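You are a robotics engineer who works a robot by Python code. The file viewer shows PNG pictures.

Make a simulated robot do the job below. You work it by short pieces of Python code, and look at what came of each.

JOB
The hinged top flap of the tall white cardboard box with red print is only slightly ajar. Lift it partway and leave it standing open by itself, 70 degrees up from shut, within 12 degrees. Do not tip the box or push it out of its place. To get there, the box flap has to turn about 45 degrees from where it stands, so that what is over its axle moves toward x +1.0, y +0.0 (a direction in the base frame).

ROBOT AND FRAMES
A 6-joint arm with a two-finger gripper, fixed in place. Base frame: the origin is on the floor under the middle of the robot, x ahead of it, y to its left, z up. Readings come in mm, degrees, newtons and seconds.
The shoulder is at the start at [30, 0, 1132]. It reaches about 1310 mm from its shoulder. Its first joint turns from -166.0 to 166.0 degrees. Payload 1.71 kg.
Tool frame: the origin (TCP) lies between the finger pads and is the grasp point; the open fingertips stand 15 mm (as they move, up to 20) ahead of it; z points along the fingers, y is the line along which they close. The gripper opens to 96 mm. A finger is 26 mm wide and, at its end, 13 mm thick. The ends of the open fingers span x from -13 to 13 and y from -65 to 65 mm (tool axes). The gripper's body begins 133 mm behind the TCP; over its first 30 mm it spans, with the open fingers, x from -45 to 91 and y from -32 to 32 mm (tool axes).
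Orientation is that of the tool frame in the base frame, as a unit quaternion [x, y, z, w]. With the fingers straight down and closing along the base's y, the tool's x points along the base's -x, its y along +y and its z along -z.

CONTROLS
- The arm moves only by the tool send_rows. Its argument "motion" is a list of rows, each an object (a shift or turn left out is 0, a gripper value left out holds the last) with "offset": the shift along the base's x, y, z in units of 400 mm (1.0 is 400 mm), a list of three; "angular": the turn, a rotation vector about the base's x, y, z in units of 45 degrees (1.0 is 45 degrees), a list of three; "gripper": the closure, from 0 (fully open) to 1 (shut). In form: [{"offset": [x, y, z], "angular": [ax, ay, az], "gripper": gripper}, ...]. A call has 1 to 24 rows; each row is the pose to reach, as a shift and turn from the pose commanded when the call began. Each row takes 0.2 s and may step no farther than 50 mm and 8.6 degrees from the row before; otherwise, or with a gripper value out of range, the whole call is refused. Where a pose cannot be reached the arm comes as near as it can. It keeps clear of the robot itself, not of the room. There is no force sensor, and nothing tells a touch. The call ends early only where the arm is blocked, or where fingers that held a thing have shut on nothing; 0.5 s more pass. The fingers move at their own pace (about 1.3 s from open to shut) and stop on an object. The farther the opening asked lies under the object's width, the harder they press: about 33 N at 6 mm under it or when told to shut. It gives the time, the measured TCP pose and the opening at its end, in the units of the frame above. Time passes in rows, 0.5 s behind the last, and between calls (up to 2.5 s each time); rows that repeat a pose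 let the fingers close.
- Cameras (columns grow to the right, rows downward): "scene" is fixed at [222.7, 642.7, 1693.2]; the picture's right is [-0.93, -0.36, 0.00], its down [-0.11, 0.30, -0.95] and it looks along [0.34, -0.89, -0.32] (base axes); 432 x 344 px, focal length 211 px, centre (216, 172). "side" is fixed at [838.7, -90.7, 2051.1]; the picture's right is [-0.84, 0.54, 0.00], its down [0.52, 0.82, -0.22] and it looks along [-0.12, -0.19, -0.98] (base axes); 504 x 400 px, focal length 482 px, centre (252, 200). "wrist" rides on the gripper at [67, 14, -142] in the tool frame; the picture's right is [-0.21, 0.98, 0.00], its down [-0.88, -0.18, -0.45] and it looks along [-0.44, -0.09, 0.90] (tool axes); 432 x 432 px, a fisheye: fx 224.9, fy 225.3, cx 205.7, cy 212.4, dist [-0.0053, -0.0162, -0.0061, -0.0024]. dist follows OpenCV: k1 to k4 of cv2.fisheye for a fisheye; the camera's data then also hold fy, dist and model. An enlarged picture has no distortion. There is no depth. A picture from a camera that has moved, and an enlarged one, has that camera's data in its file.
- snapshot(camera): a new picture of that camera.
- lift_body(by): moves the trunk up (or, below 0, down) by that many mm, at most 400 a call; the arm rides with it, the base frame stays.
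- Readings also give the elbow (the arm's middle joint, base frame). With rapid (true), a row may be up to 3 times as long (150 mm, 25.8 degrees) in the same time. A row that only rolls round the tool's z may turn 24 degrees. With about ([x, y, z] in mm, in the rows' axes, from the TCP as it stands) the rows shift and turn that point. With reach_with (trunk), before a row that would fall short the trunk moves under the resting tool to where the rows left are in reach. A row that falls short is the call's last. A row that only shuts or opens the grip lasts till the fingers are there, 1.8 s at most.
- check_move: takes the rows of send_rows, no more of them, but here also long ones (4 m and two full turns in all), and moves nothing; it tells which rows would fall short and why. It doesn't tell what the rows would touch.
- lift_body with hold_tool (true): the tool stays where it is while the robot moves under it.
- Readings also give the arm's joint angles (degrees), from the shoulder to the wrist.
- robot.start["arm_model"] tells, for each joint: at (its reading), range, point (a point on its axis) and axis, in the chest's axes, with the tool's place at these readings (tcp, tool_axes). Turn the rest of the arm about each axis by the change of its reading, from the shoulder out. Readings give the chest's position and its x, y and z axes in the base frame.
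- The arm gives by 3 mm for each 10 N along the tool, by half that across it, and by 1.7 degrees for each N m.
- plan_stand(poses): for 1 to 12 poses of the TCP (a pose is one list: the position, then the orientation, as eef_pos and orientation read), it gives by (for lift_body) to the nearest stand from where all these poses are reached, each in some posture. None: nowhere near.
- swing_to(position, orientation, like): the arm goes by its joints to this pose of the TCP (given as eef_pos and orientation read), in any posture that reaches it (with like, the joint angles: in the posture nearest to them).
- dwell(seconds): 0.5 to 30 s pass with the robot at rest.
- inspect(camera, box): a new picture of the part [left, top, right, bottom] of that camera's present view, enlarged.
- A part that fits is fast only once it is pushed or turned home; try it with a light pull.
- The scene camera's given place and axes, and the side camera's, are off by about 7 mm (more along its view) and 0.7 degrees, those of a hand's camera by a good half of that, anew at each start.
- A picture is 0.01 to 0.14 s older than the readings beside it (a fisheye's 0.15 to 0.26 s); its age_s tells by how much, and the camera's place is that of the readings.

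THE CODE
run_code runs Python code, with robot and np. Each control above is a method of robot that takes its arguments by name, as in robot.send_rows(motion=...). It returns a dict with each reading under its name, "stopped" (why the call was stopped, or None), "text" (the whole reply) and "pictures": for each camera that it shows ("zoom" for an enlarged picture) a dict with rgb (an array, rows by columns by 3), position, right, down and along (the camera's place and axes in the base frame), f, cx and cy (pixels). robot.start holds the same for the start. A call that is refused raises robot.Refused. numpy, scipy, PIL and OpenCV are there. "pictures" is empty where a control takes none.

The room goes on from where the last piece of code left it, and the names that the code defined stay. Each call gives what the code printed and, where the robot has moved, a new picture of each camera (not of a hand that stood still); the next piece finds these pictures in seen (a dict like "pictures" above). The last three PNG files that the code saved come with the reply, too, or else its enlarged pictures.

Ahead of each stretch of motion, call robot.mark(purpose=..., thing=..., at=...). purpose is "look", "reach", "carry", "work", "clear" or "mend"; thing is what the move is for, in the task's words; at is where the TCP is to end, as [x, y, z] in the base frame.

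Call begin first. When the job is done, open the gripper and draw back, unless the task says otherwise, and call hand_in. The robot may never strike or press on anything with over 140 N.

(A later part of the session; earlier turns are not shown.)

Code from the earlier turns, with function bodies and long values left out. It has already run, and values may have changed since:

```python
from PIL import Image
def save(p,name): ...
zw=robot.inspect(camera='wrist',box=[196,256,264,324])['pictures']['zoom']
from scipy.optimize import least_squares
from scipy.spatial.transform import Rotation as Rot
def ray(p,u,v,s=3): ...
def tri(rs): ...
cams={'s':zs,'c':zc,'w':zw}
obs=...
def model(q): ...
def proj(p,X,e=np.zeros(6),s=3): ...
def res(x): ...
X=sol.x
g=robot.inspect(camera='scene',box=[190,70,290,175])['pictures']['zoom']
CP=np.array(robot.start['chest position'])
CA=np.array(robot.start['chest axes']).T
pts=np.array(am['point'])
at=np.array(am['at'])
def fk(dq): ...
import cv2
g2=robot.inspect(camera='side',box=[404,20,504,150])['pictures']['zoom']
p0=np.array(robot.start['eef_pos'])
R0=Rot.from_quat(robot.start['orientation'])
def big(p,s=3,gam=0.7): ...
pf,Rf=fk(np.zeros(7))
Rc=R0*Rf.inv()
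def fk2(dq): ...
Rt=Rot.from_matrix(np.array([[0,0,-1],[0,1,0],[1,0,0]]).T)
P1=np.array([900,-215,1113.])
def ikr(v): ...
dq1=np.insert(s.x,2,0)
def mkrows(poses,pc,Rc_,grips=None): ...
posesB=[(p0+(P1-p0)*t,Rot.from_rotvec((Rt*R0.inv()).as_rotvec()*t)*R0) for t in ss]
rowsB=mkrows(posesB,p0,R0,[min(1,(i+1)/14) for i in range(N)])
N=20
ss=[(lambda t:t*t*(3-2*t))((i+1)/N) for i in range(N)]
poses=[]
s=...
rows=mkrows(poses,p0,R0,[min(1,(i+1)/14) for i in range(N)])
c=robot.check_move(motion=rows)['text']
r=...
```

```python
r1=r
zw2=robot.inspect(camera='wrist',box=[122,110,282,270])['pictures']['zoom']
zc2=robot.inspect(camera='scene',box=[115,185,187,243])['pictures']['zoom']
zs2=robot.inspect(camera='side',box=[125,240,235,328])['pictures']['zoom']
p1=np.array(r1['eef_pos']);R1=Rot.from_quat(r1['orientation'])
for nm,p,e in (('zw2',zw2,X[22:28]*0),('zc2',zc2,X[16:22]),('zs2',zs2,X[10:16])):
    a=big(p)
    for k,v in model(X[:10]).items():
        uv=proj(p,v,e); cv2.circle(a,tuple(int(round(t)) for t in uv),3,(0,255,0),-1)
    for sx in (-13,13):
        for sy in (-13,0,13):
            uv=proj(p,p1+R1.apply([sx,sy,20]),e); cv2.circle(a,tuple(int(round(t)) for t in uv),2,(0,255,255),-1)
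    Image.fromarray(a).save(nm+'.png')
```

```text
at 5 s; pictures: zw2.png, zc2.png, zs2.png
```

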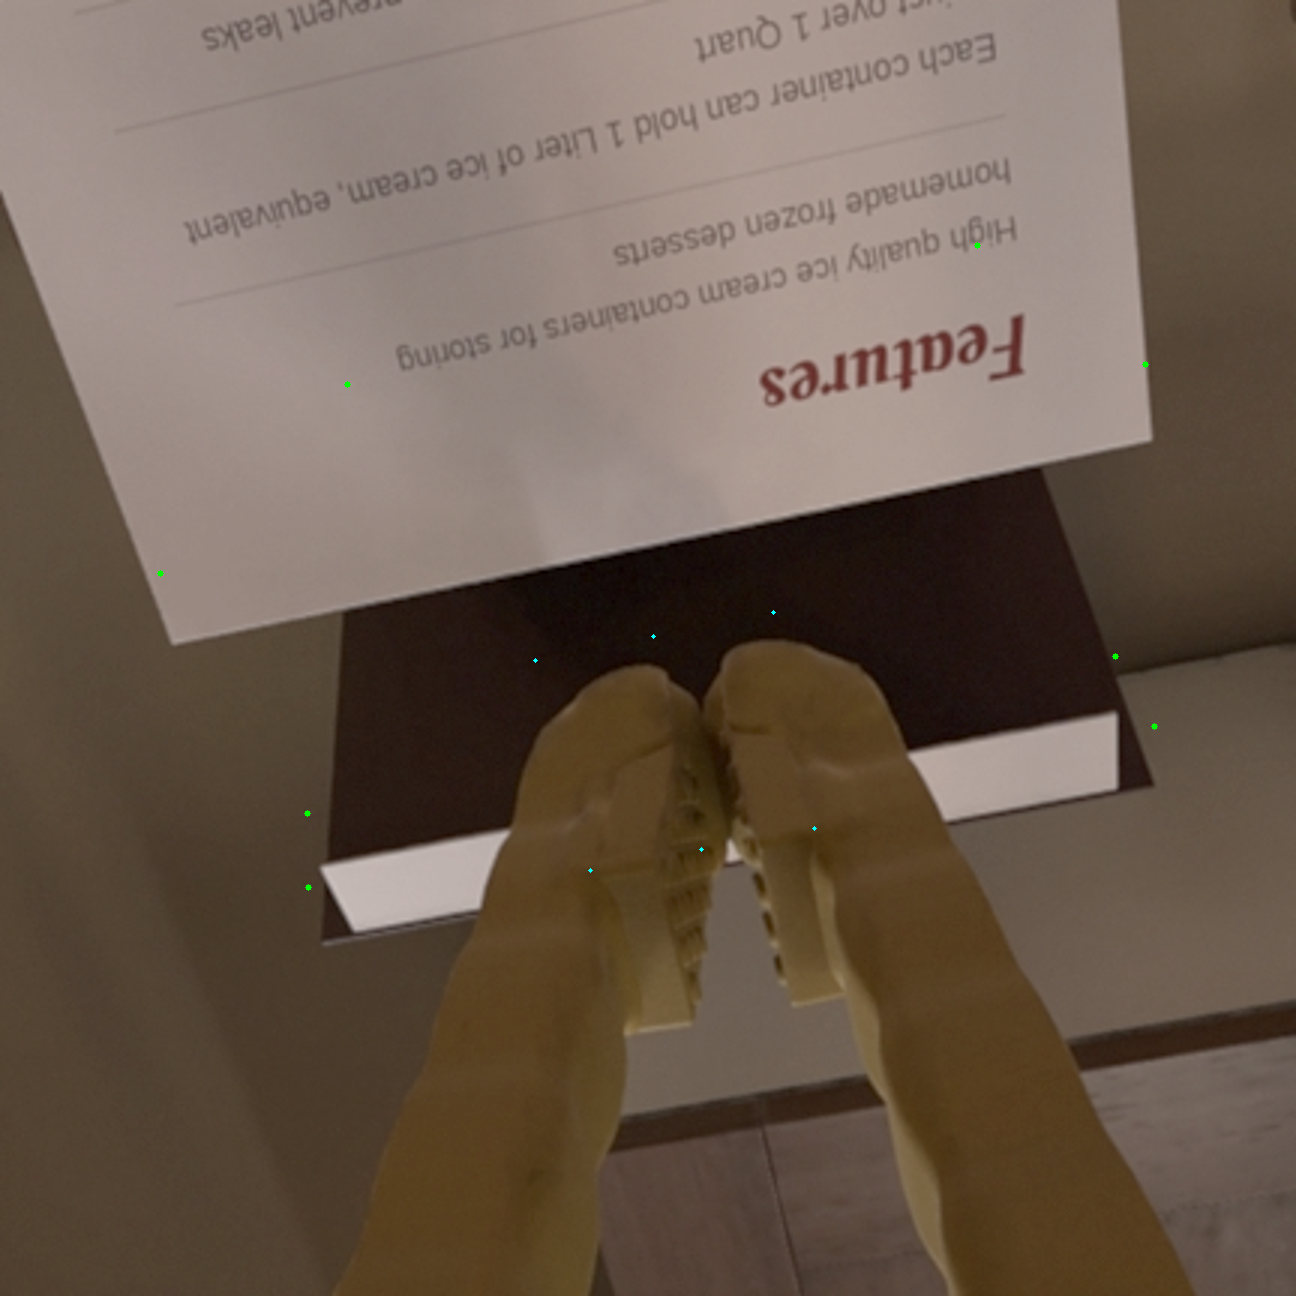

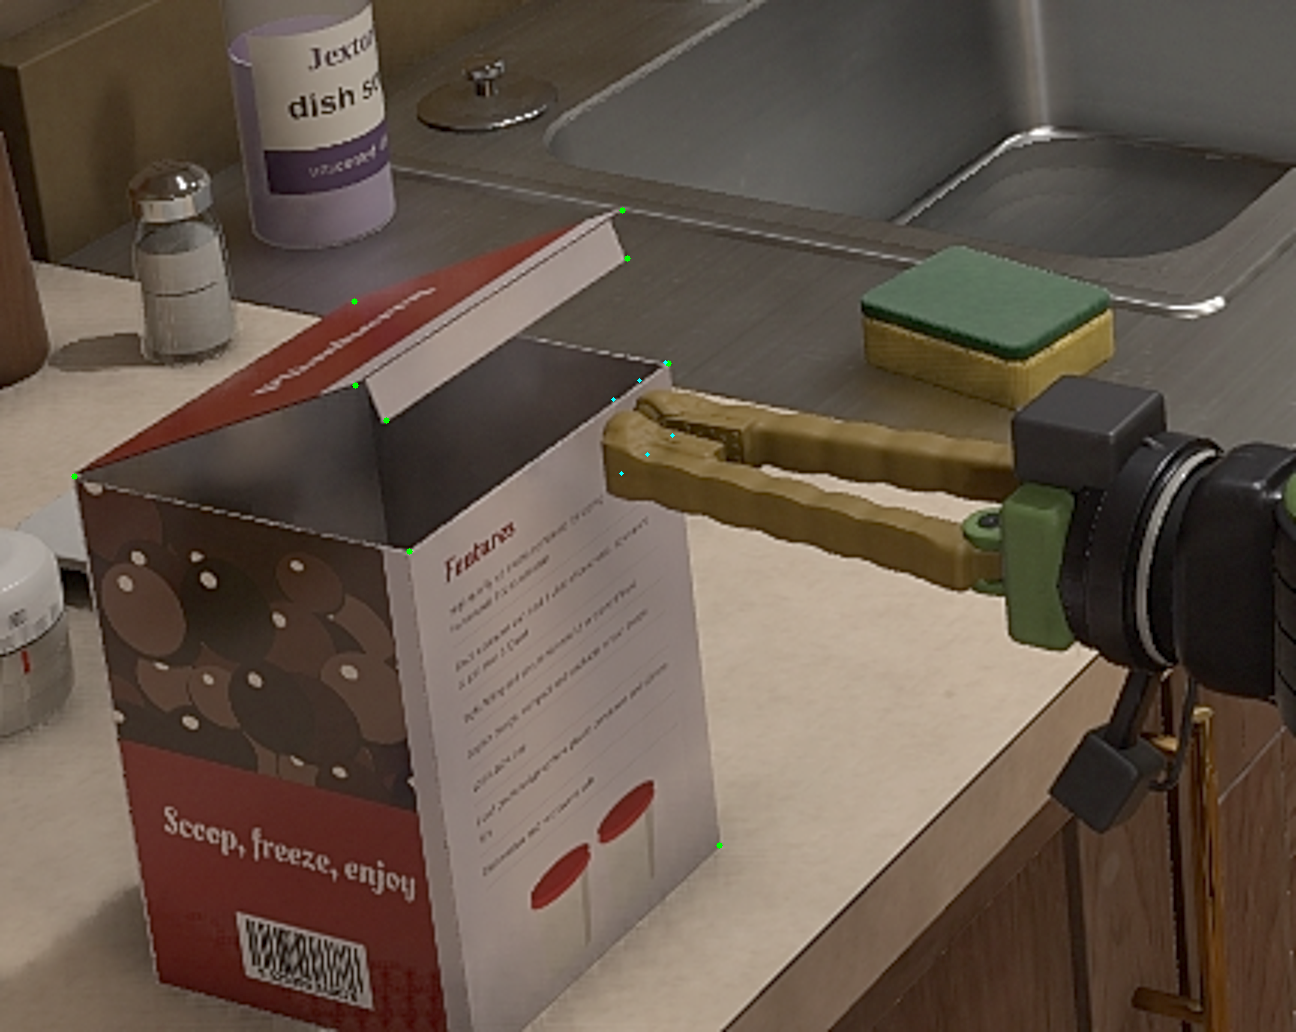

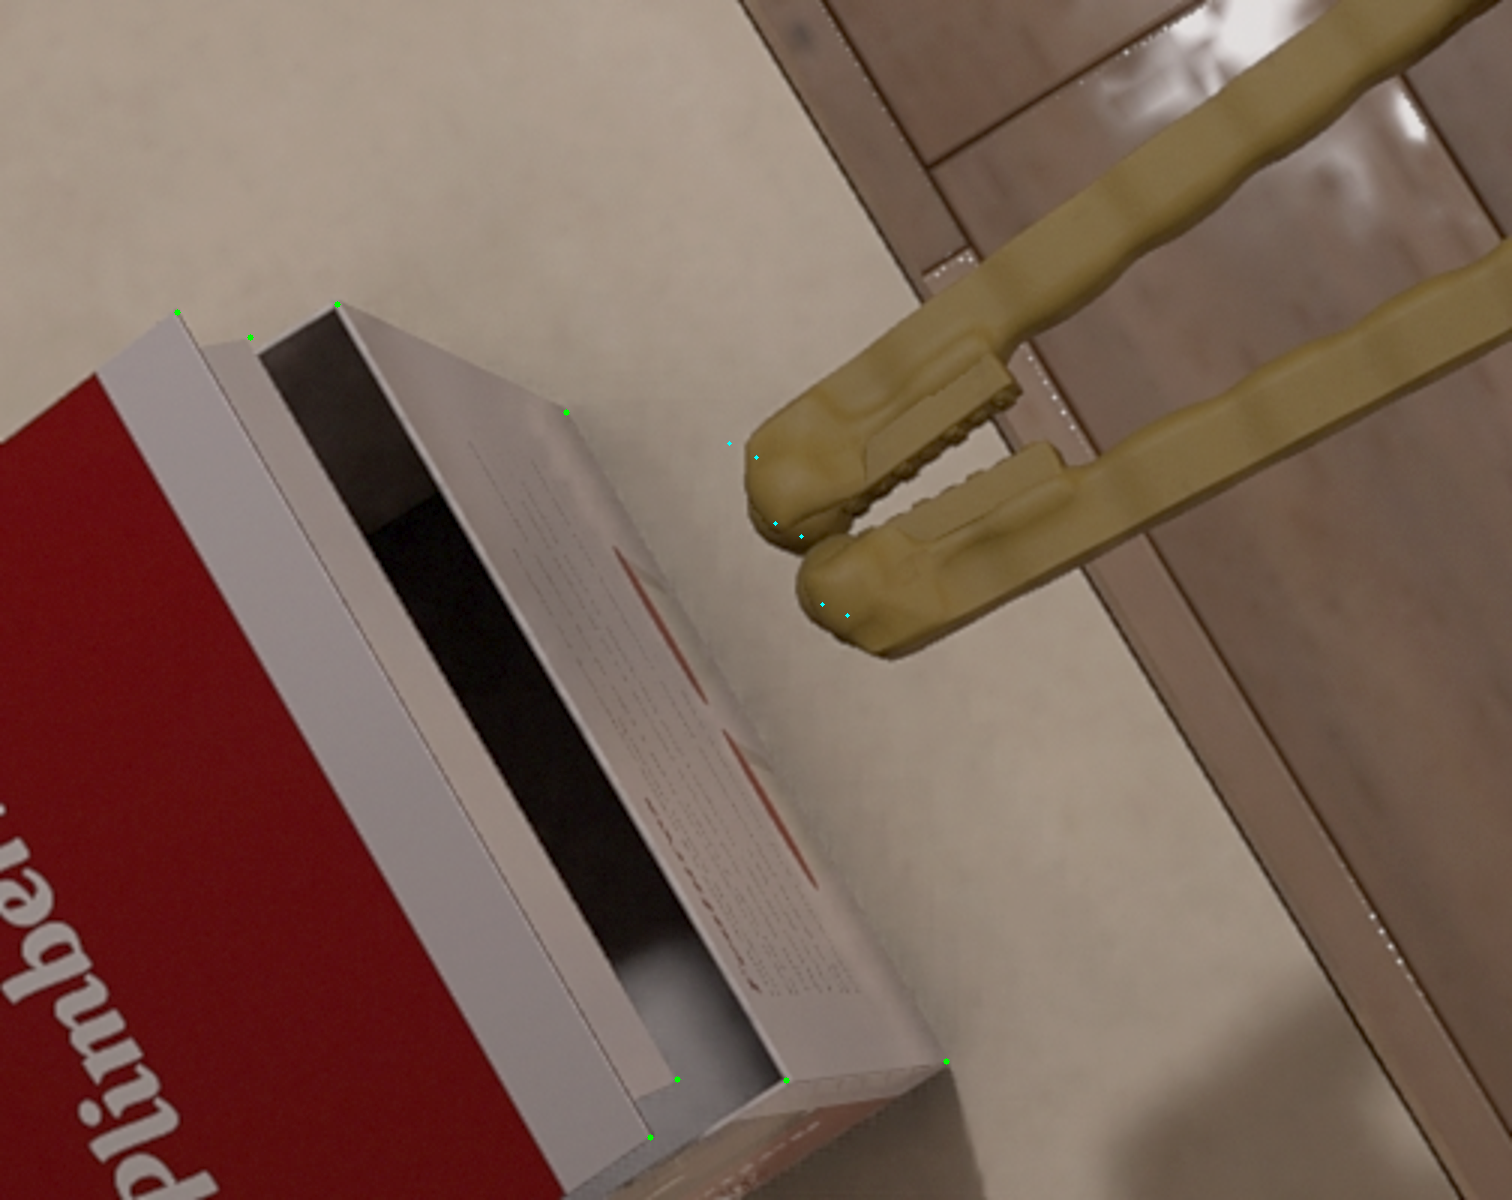

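```python
obs2={'rimL':(1153,440),'rimR':(172,645),'lipL':(1117,711),'lipR':(320,865),'flapL':(1155,786),'flapR':(321,945)}
def we(e,R): return np.r_[R.apply(e[:3]),R.apply(e[3:])]
def res2(x,v=False):
    m=model(x[:10]); E={'s':x[10:16],'c':x[16:22],'w':we(x[22:28],R0)+x[32:38]}; Ew=we(x[22:28],R1)
    r=[]
    for k,o in obs.items():
        for c,uv in o.items(): r+=list((proj(cams[c],m[k],E[c])-uv)/2.5)
    for k,uv in obs2.items(): r+=list((proj(zw2,m[k],Ew)-uv)/3)
    px,py,pz,tz=x[28:32]
    T=lambda a:p1+R1.apply(a)
    f=[]
    f+=list(proj(zw2,T([px,-py,pz]),Ew)-(692,1024))+list(proj(zw2,T([px,py,pz]),Ew)-(792,1005))
    f+=list(proj(zs2,T([-px,-py,pz]),E['s'])-(1013,383))+list(proj(zs2,T([-px,py,pz]),E['s'])-(1048,441))
    f+=list(proj(zc2,T([-px,-py,pz]),E['c'])-(742,432))+list(proj(zc2,T([-px,py,pz]),E['c'])-(724,447))
    f+=list((proj(zw2,T([0,0,tz]),Ew)-(712,755))/[1,4])+list((proj(zs2,T([0,0,tz]),E['s'])-(818,543))/3)
    if v: print(np.array(f))
    r+=list(np.array(f)/4)
    for e,k in ((x[10:16],1),(x[16:22],1),(x[22:28],.55),(x[32:38],.2)):
        r+=list(e[:3]/(5*k))+list(e[3:]/np.radians(.45*k))
    return np.array(r)
sol=least_squares(res2,np.r_[X[:22],np.zeros(6),9,5,-18,17,np.zeros(6)],x_scale='jac'); X2=sol.x
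res2(X2,True)
print(X2[:10],np.degrees(X2[[3,7]]),sol.cost,X2[28:32])
print(np.sqrt(np.diag(np.linalg.inv(sol.jac.T@sol.jac)))[:10])
for i in range(3): print(X2[10+6*i:13+6*i],np.degrees(X2[13+6*i:16+6*i]))
for k,v in model(X2[:10]).items(): print(k,v)
```

```text
[-5.35 -1.78 -4.21 -0.97  0.27  0.45 -0.75 -0.43  2.67  8.17  2.49  7.18
  9.85 15.33 -6.33  3.25]
[1084.39 -219.35 1092.2    -0.    128.99  129.5   190.73    0.43   15.09
    5.66] [-0.1  24.85] 66.98660764602211 [ -2.09   4.72 -23.37  14.05]
[1.5  0.42 0.58 0.   0.4  0.48 0.74 0.   0.29 0.2 ]
[-5.96 -5.31 -4.76] [-0.25  0.12  0.08]
[-11.47   5.02  -1.85] [ 0.33  0.24 -1.06]
[ 9.66 -3.19 -4.42] [-0.05 -0.27  0.08]
hingeL [1084.5  -154.86 1092.2 ]
rimL [ 955.   -154.64 1092.2 ]
flapL [ 966.99 -154.66 1146.62]
botL [ 955.   -154.64  901.47]
lipL [ 962.   -160.31 1132.29]
hingeR [1084.28 -283.85 1092.2 ]
rimR [ 954.78 -283.62 1092.2 ]
flapR [ 966.77 -283.64 1146.62]
botR [ 954.78 -283.62  901.47]
lipR [ 961.8  -277.97 1132.29]
at 5 s; pictures: none, as the robot has not moved
```

```python
def res2(x,v=False):
    m=model(x[:10]); E={'s':x[10:16],'c':x[16:22],'w':we(x[22:28],R0)+x[32:38]}; Ew=we(x[22:28],R1)
    r=[]
    for k,o in obs.items():
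        for c,uv in o.items(): r+=list((proj(cams[c],m[k],E[c])-uv)/2.5)
    for k,uv in obs2.items(): r+=list((proj(zw2,m[k],Ew)-uv)/3)
    px,py,pz,tz=x[28:32]
    T=lambda a:p1+R1.apply(a)
    f=[]
    f+=list(proj(zw2,T([-px,-py,pz]),Ew)-(692,1024))+list(proj(zw2,T([-px,py,pz]),Ew)-(792,1005))
    f+=list((proj(zw2,T([px,-py,pz]),Ew)-(660,868))/2)+list((proj(zw2,T([px,py,pz]),Ew)-(765,847))/2)
    f+=list(proj(zs2,T([-px,-py,pz]),E['s'])-(1010,381))+list(proj(zs2,T([-px,py,pz]),E['s'])-(1046,441))
    f+=list(proj(zc2,T([-px,-py,pz]),E['c'])-(742,432))+list(proj(zc2,T([-px,py,pz]),E['c'])-(724,447))
    f+=list((proj(zw2,T([0,0,tz]),Ew)-(712,755))/[1,4])+list((proj(zs2,T([0,0,tz]),E['s'])-(818,543))/3)
    if v: print(np.array(f))
    r+=list(np.array(f)/4)
    for e,k in ((x[10:16],1),(x[16:22],1),(x[22:28],.55),(x[32:38],.2)):
        r+=list(e[:3]/(5*k))+list(e[3:]/np.radians(.45*k))
    return np.array(r)
sol=least_squares(res2,np.r_[X[:22],np.zeros(6),9,5,-18,17,np.zeros(6)],x_scale='jac'); X2=sol.x
res2(X2,True)
print(X2[:10],np.degrees(X2[[3,7]]),sol.cost,X2[28:32])
print(np.sqrt(np.diag(np.linalg.inv(sol.jac.T@sol.jac)))[:10])
for i in range(3): print(X2[10+6*i:13+6*i],np.degrees(X2[13+6*i:16+6*i]))
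for k,v in model(X2[:10]).items(): print(k,v)
for nm,p,e in (('zw2',zw2,we(X2[22:28],R1)),('zc2',zc2,X2[16:22]),('zs2',zs2,X2[10:16])):
    a=big(p)
    for k,v in model(X2[:10]).items():
        uv=proj(p,v,e); cv2.circle(a,tuple(int(round(t)) for t in uv),3,(0,255,0),-1)
    for sx in (-13,13):
        for sy in (-13,0,13):
            uv=proj(p,p1+R1.apply([sx,sy,20]),e); cv2.circle(a,tuple(int(round(t)) for t in uv),2,(0,255,255),-1)
    Image.fromarray(a).save(nm+'.png')
```

```text
[-1.27 -1.29  0.42 -0.56 -3.89 -0.52 -3.01 -0.12  1.78  1.43  0.14 -0.9
  1.14 -1.21  0.79 -2.23  2.94  4.42 -0.52  2.92]
[1082.37 -219.81 1098.63   -0.    127.79  128.41  188.26    0.43   14.95
    5.6 ] [-0.12 24.84] 41.91669969323736 [  8.2    4.71 -23.73  11.85]
[1.46 0.41 0.49 0.   0.38 0.47 0.74 0.   0.29 0.2 ]
[-6.29 -6.15 -6.48] [-0.28  0.09  0.04]
[-7.17 -1.81 -1.32] [ 0.21  0.25 -1.01]
[ 3.23 -3.57 -3.66] [-0.02 -0.36  0.1 ]
hingeL [1082.51 -155.91 1098.63]
rimL [ 954.1  -155.63 1098.63]
flapL [ 965.97 -155.66 1152.56]
botL [ 954.1  -155.63  910.37]
lipL [ 961.05 -161.24 1138.37]
hingeR [1082.23 -283.7  1098.63]
rimR [ 953.82 -283.42 1098.63]
flapR [ 965.7  -283.45 1152.56]
botR [ 953.82 -283.42  910.37]
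lipR [ 960.79 -277.84 1138.37]
at 5 s; pictures: zw2.png, zc2.png, zs2.png
```

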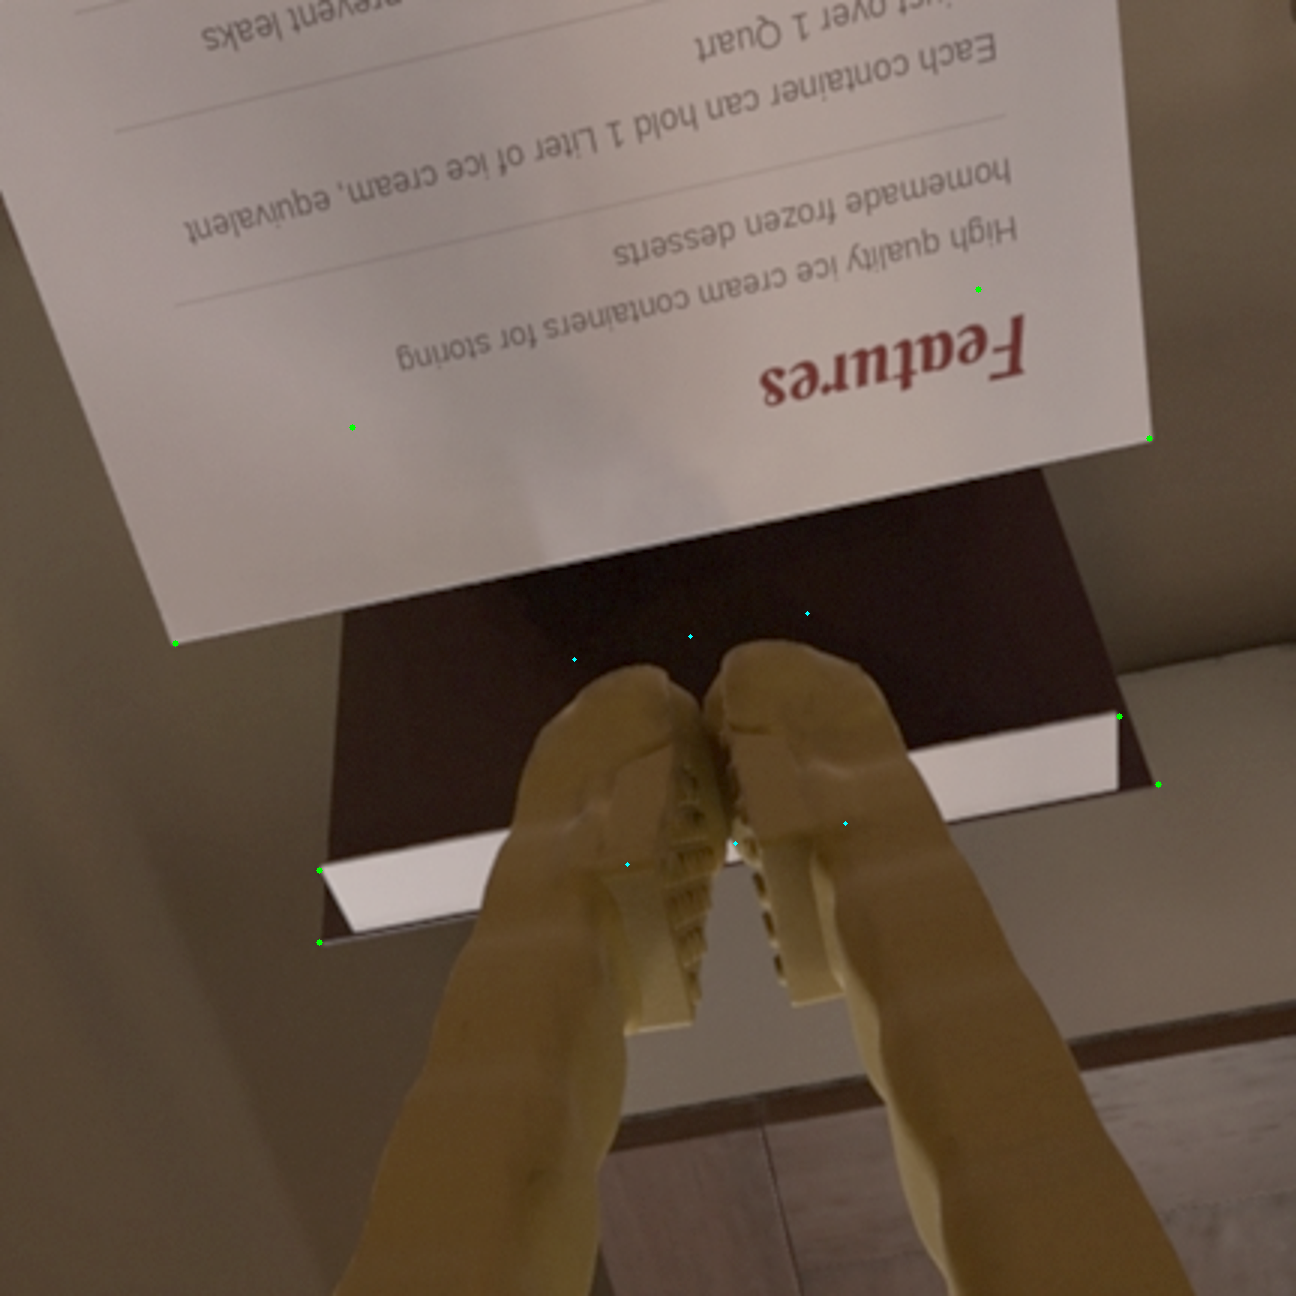

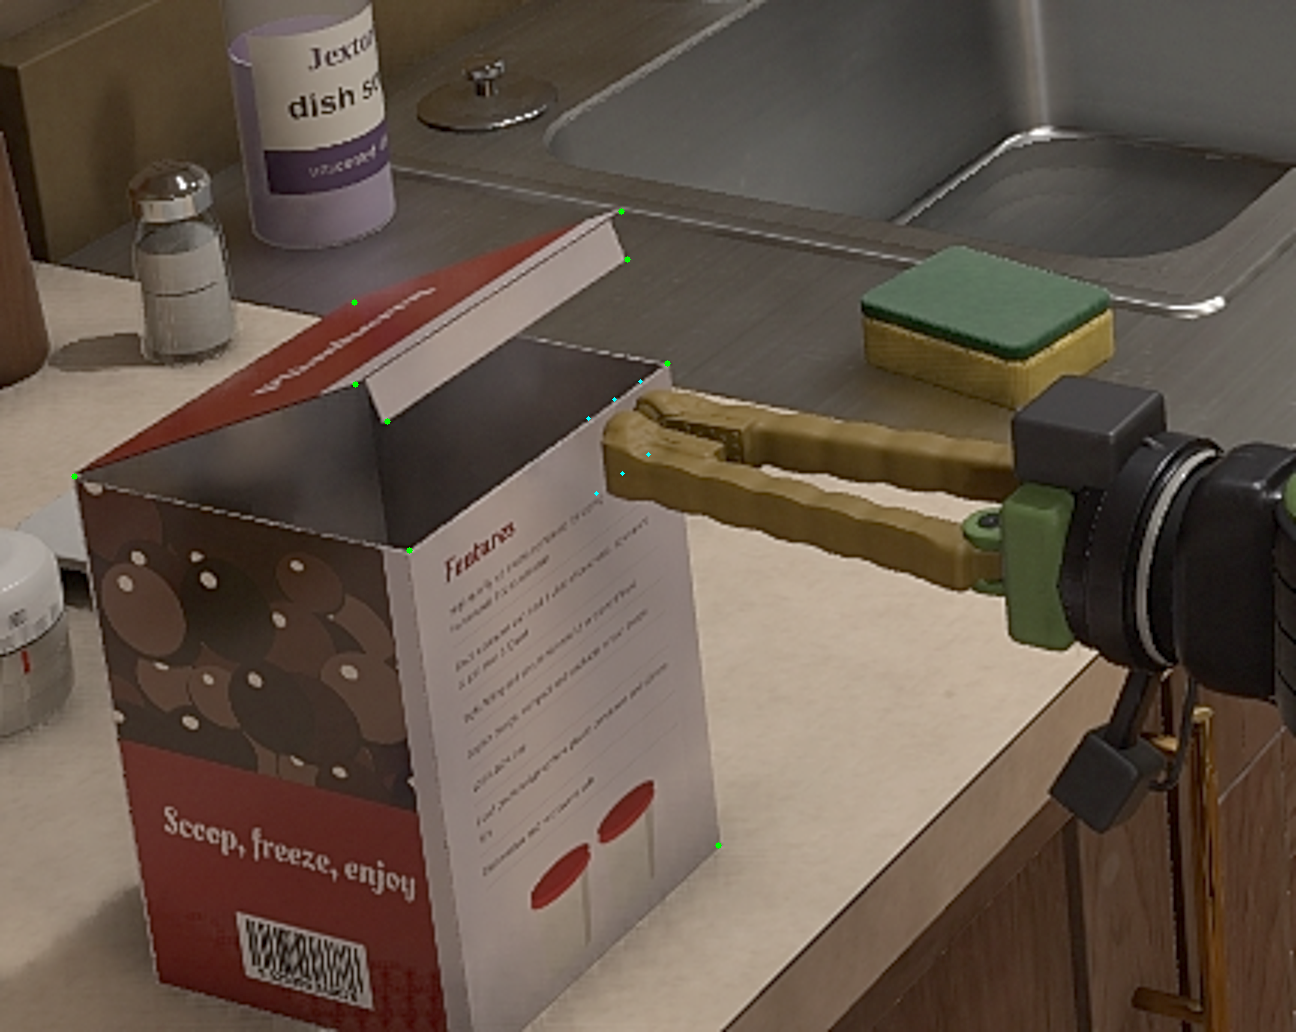

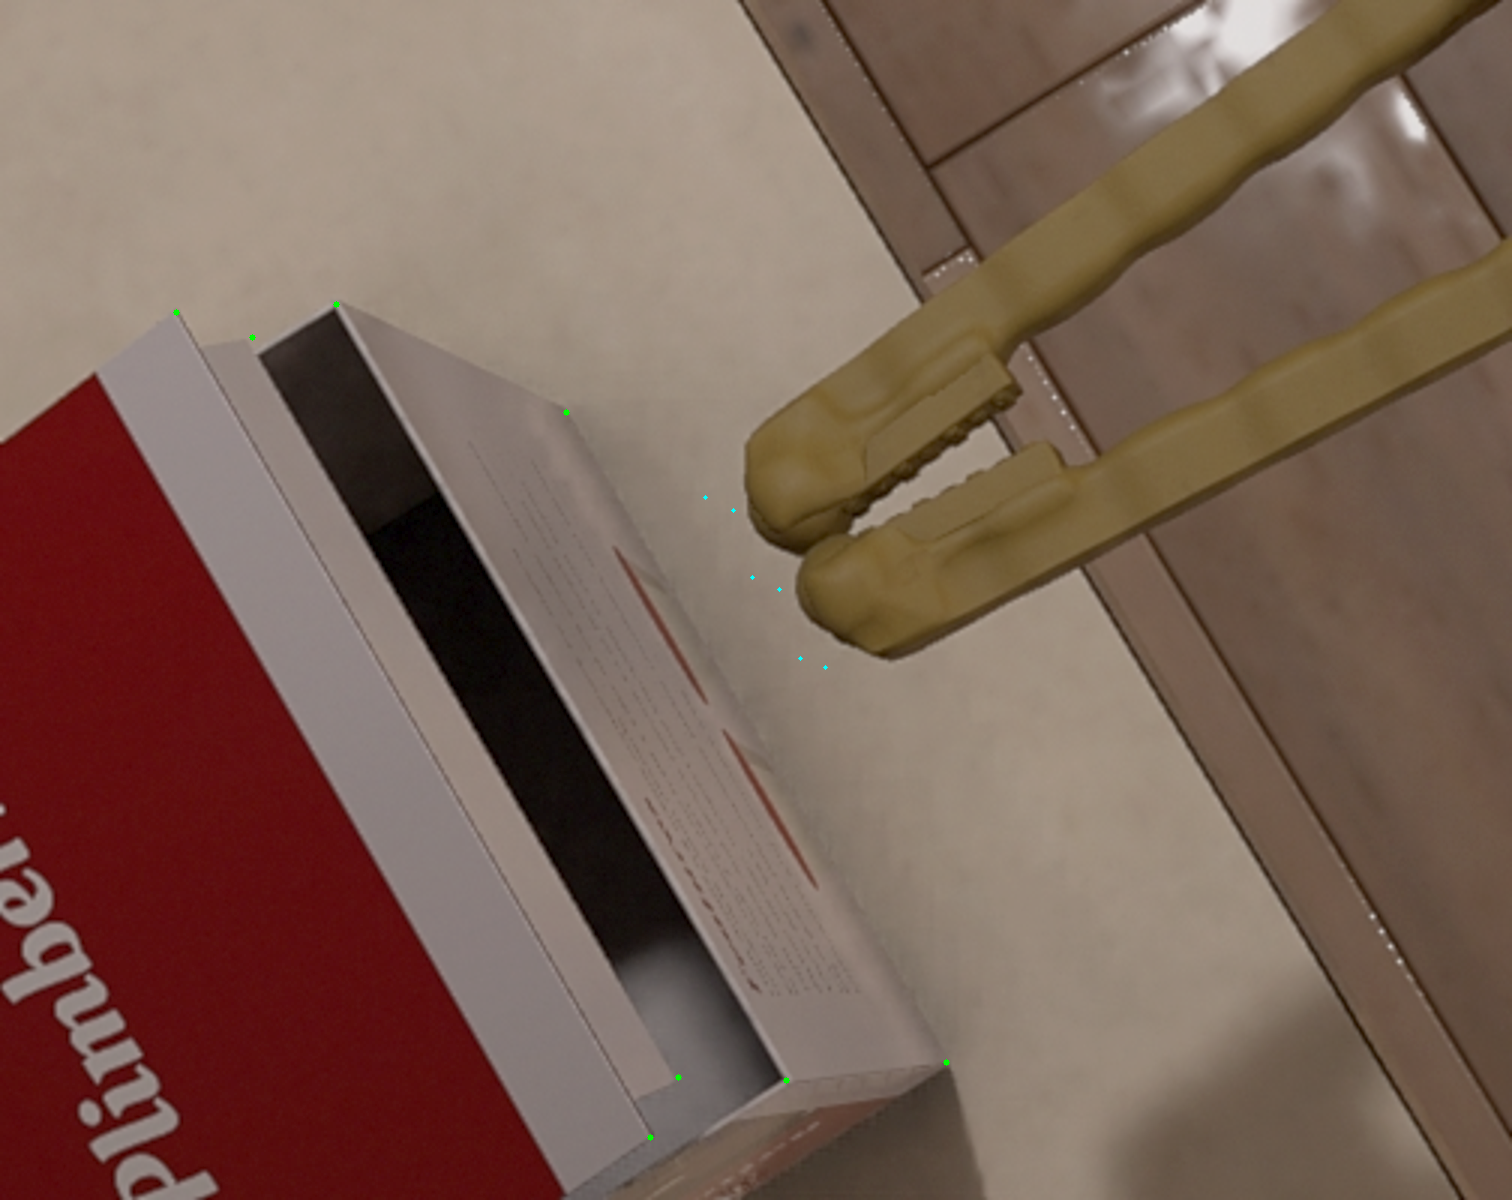

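```python
P2=np.array([975,-219.5,1118.5])
sm=lambda t:(lambda u:u*u*(3-2*u))(min(1,max(0,t)))
N=8
poses=[]
for i in range(N):
    t=(i+1)/N; p=P1+(P2-P1)*np.array([sm(t),sm(t*2.4),sm(t*2.4)]); poses.append((p,Rt))
rows=mkrows(poses,P1,Rt)
H=X2[:3]
def arc(a):
    rr=100+9*max(0,(a-25))/45
    # centre of the rounded upper corner of the fingertip: 9.5 ahead of and 8 above the TCP, radius 5, card 1 thick
    A=np.radians(a);u=np.array([-np.cos(A),0,np.sin(A)]);n=np.array([np.sin(A),0,np.cos(A)])
    p=H+u*rr-n*6-np.array([9.5,0,8]);p[1]=-219.5;return p
for a in (19.5,25,35,50,60,70): print(a,arc(a))
c=robot.check_move(motion=mkrows(poses+[(arc(a),Rt) for a in (25,35,50,60,70)],P1,Rt))['text'];print(c)
if 'every row is in reach' in c:
    robot.mark(purpose='reach',thing='top flap of the white cardboard box',at=list(map(float,P2)))
    r=robot.send_rows(motion=rows); print(r['text'])
def look(a,wb=[92,60,332,330]):
    q=X2[:10].copy();q[7]=np.radians(a);out={}
    for nm,cam,b,e in (('w','wrist',wb,we(X2[22:28],Rot.from_quat(r['orientation']))),('c','scene',[104,180,176,248],X2[16:22]),('s','side',[72,250,210,368],X2[10:16])):
        p=robot.inspect(camera=cam,box=b)['pictures']['zoom'];out[nm]=p;im=big(p)
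        for k,v in model(q).items():
            uv=proj(p,v,e)
            if np.abs(uv).max()<3000: cv2.circle(im,tuple(int(round(t)) for t in uv),3,(0,255,0),-1)
        Image.fromarray(im).save('l'+nm+'.png')
    return out
L=look(24.85)
```

```text
max step [np.float64(13.7709688419053), 0]
19.5 [ 976.6  -219.5  1118.35]
25 [ 979.7  -219.5  1127.45]
35 [ 985.88 -219.5  1144.22]
50 [1000.78 -219.5  1167.2 ]
60 [1014.18 -219.5  1180.29]
70 [1029.95 -219.5  1191.  ]
max step [np.float64(27.397803324701552), 0]
every row is in reach
t: 7.3
eef_pos: [973.7, -218.8, 1120.5]
orientation: [0.002, 0.707, 0.0, 0.708]
opening: 0.3
joint angles: [17.9, 42.2, 0.0, 143.6, 93.3, 17.7, -93.0]
elbow: [348.6, -102.8, 1502.2]
joints allow a turn about the tool's z of: [260.0, -80.0]
trunk travel left (down, up): [-299.0, 91.0]
chest position: [16.9, -0.3, 1130.5]
chest axes: [[0.9999, 0.0, -0.0158], [0.0, 1.0, 0.0], [0.0158, 0.0, 0.9999]]
at 7 s; pictures: scene, wrist, side, lw.png, lc.png, ls.png
```

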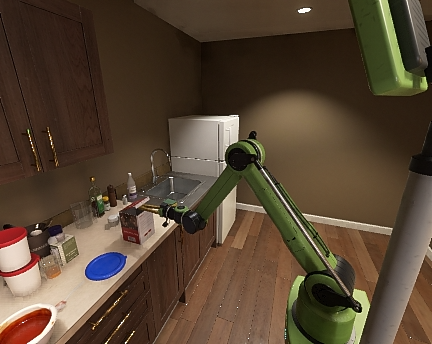

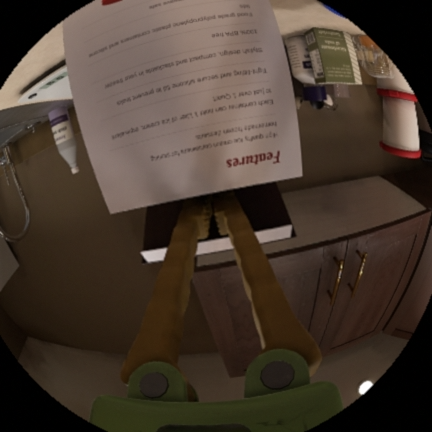

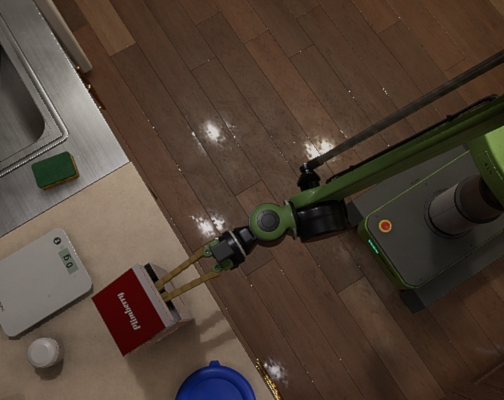

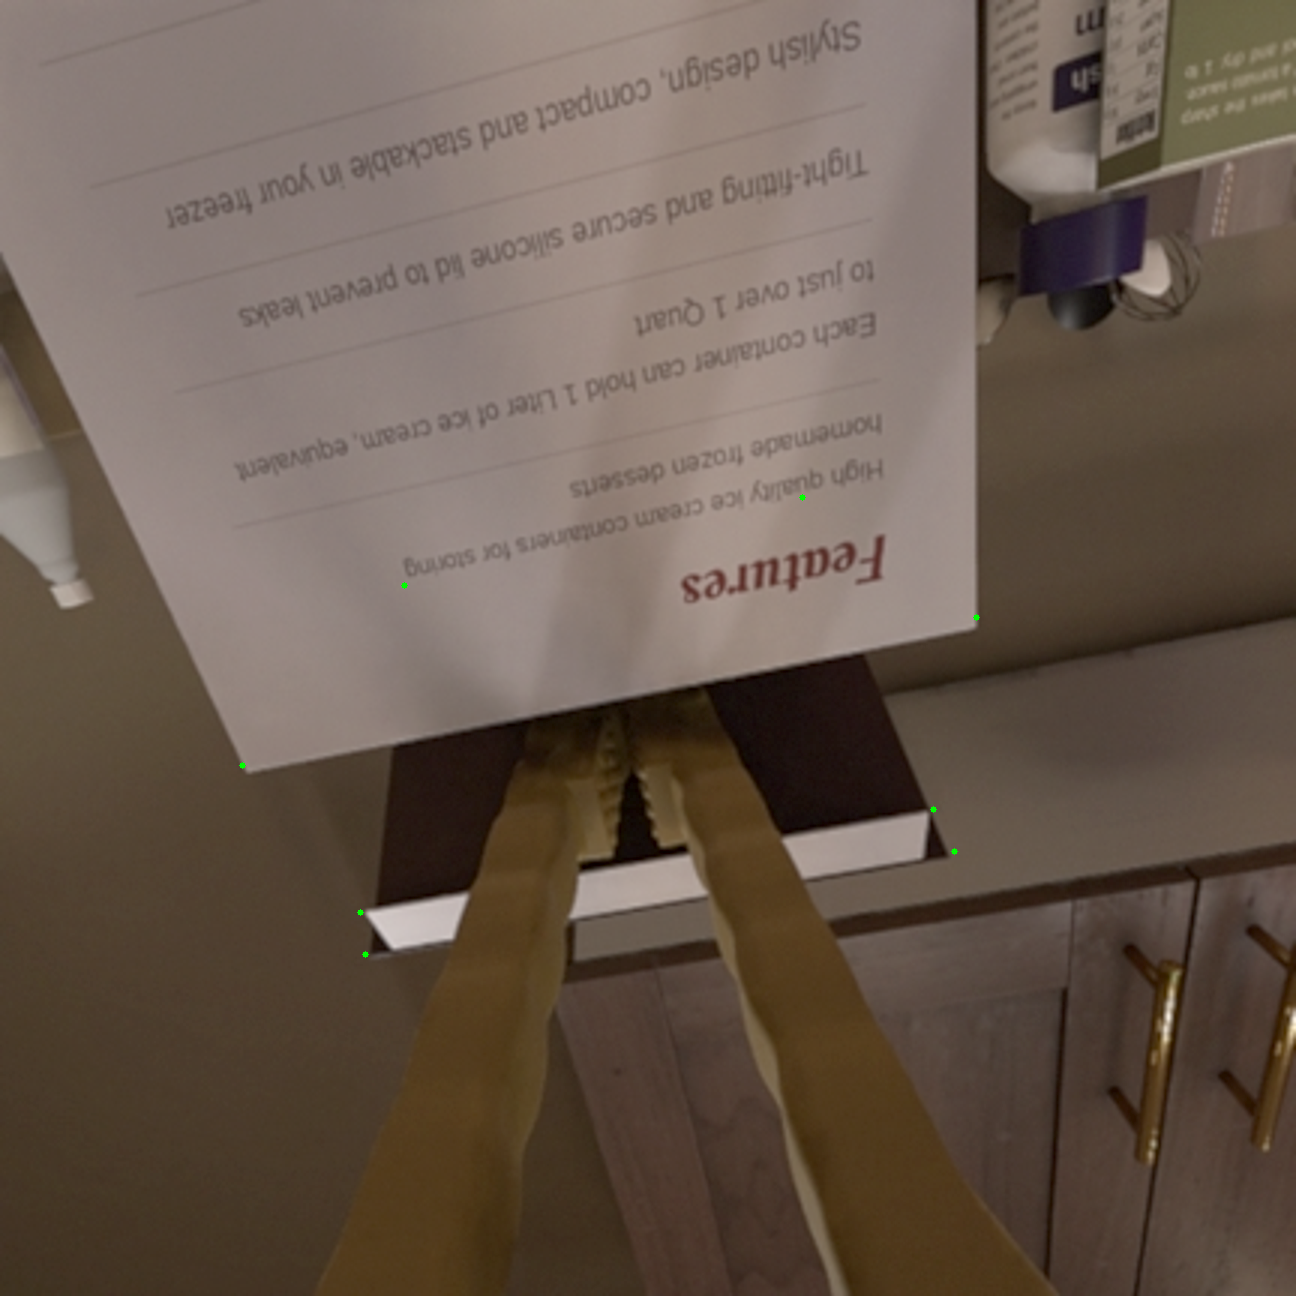

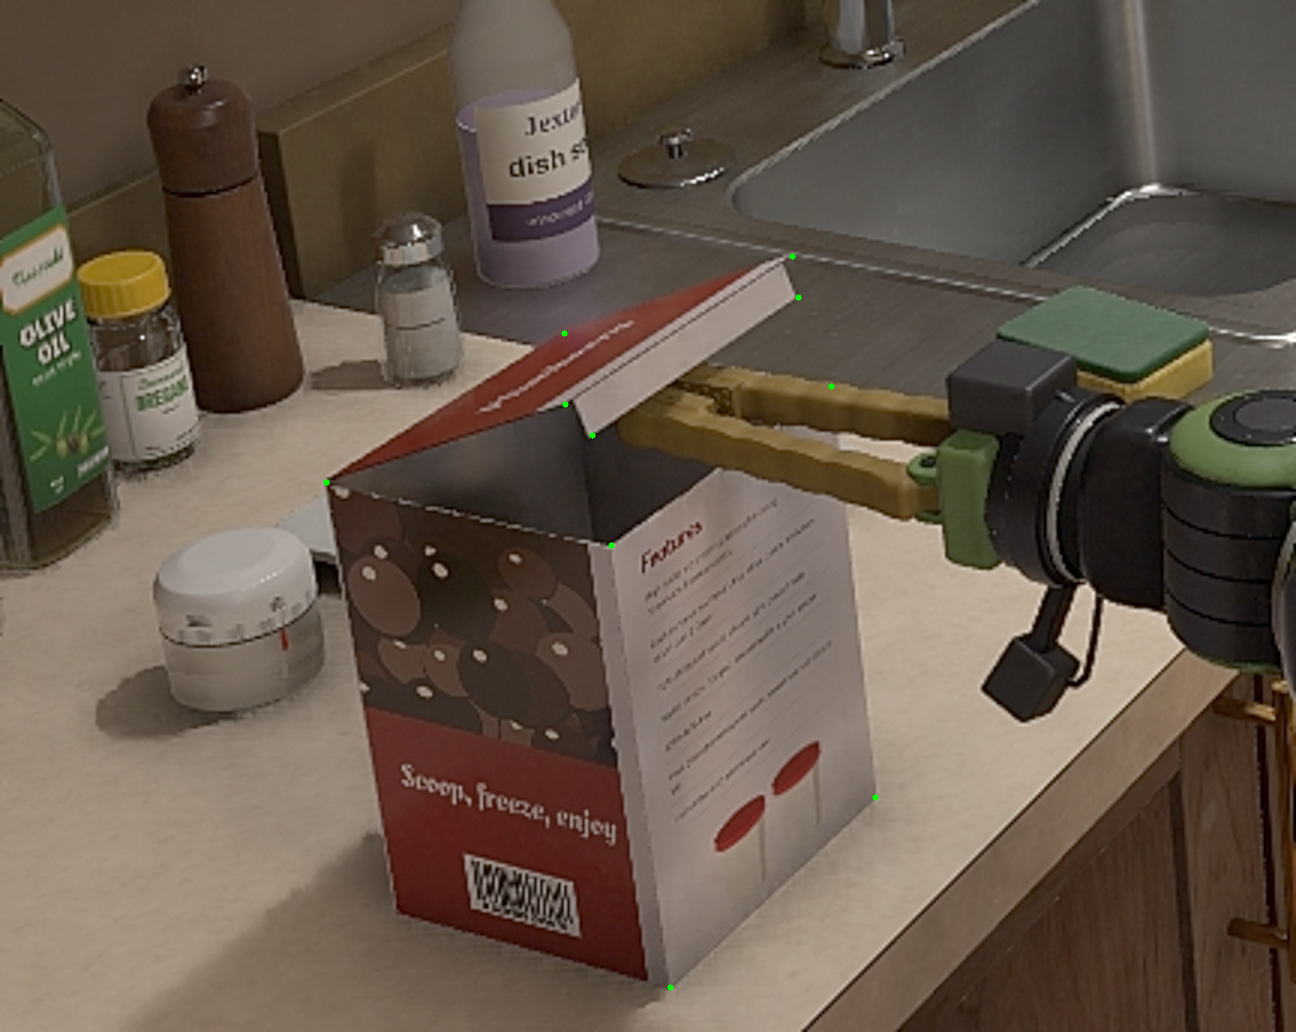

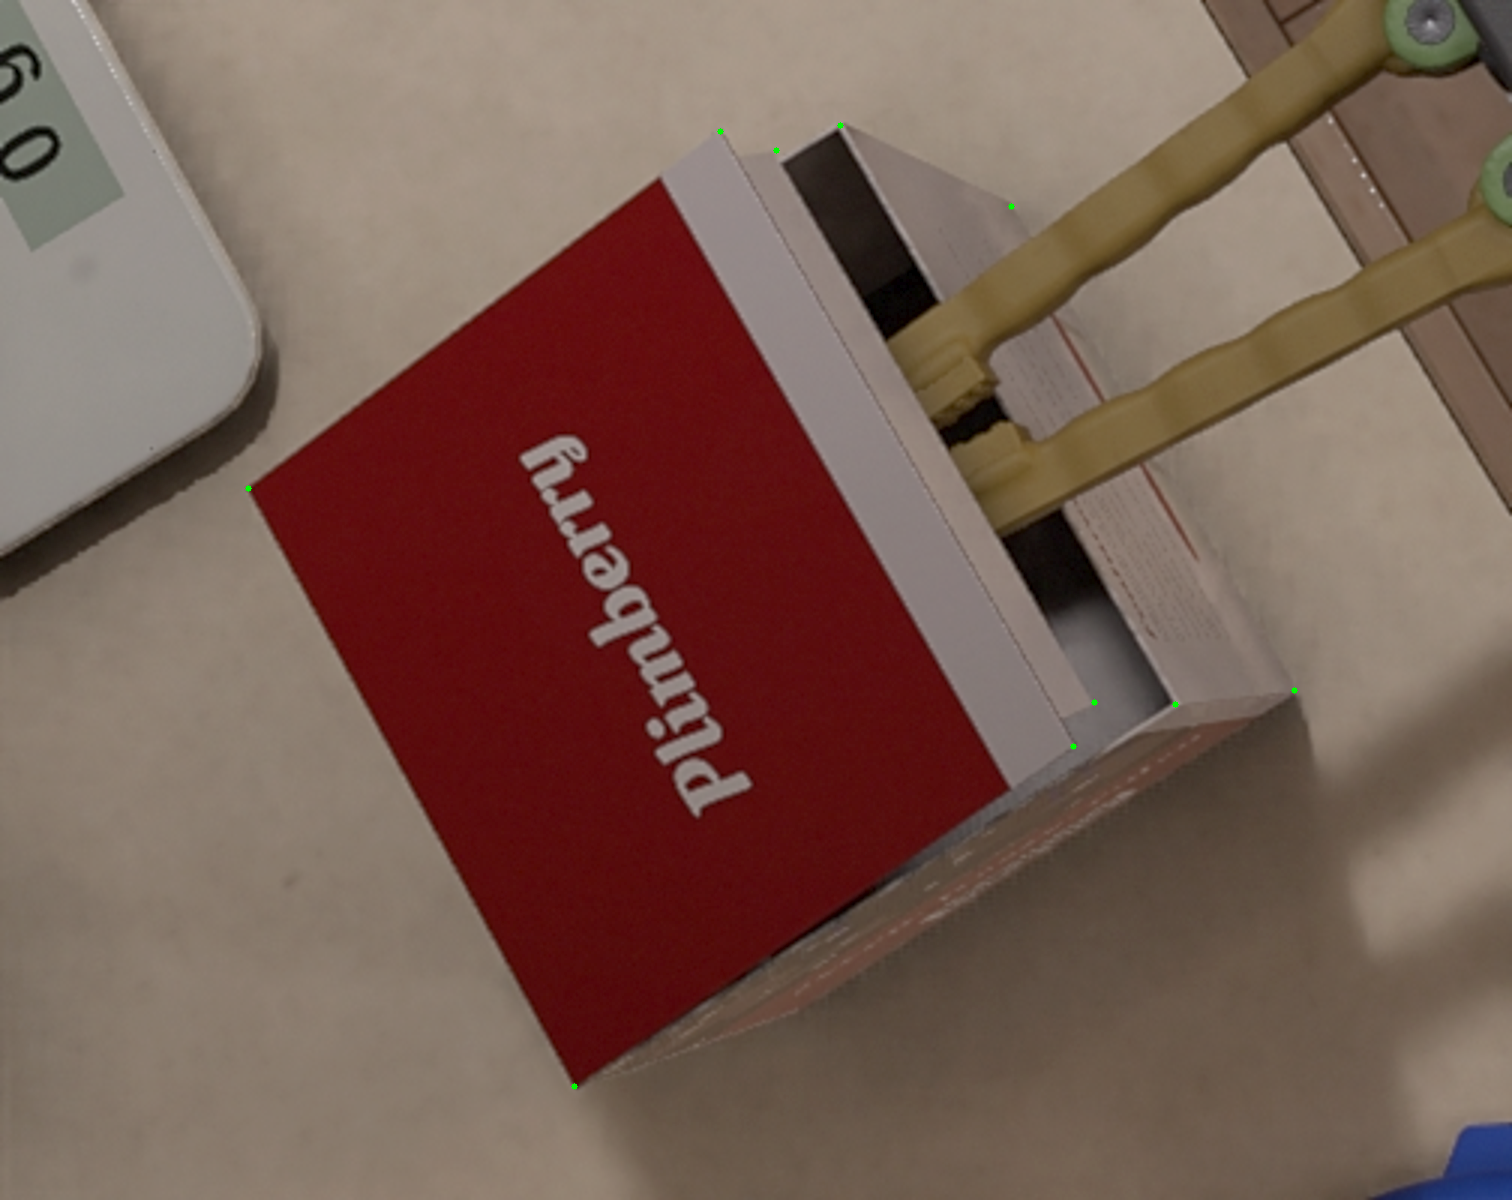

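```python
N=10
poses=[(arc(19.5+(50-19.5)*sm((i+1)/N)),Rt) for i in range(N)]
rows=mkrows(poses,P2,Rt); P3=poses[-1][0]
robot.mark(purpose='work',thing='top flap of the white cardboard box',at=list(map(float,P3)))
r=robot.send_rows(motion=rows); print(r['text'])
L=look(50)
```

```text
max step [np.float64(8.18183355989096), 0]
t: 9.8
eef_pos: [999.6, -217.6, 1169.1]
orientation: [0.002, 0.707, -0.001, 0.708]
opening: 0.3
joint angles: [17.3, 39.6, 0.0, 136.9, 93.4, 17.2, -93.1]
elbow: [334.8, -96.1, 1517.1]
joints allow a turn about the tool's z of: [260.0, -80.0]
trunk travel left (down, up): [-299.0, 91.0]
chest position: [16.9, -0.3, 1130.5]
chest axes: [[0.9999, 0.0, -0.0158], [0.0, 1.0, 0.0], [0.0158, 0.0, 0.9999]]
at 10 s; pictures: scene, wrist, side, lw.png, lc.png, ls.png
```

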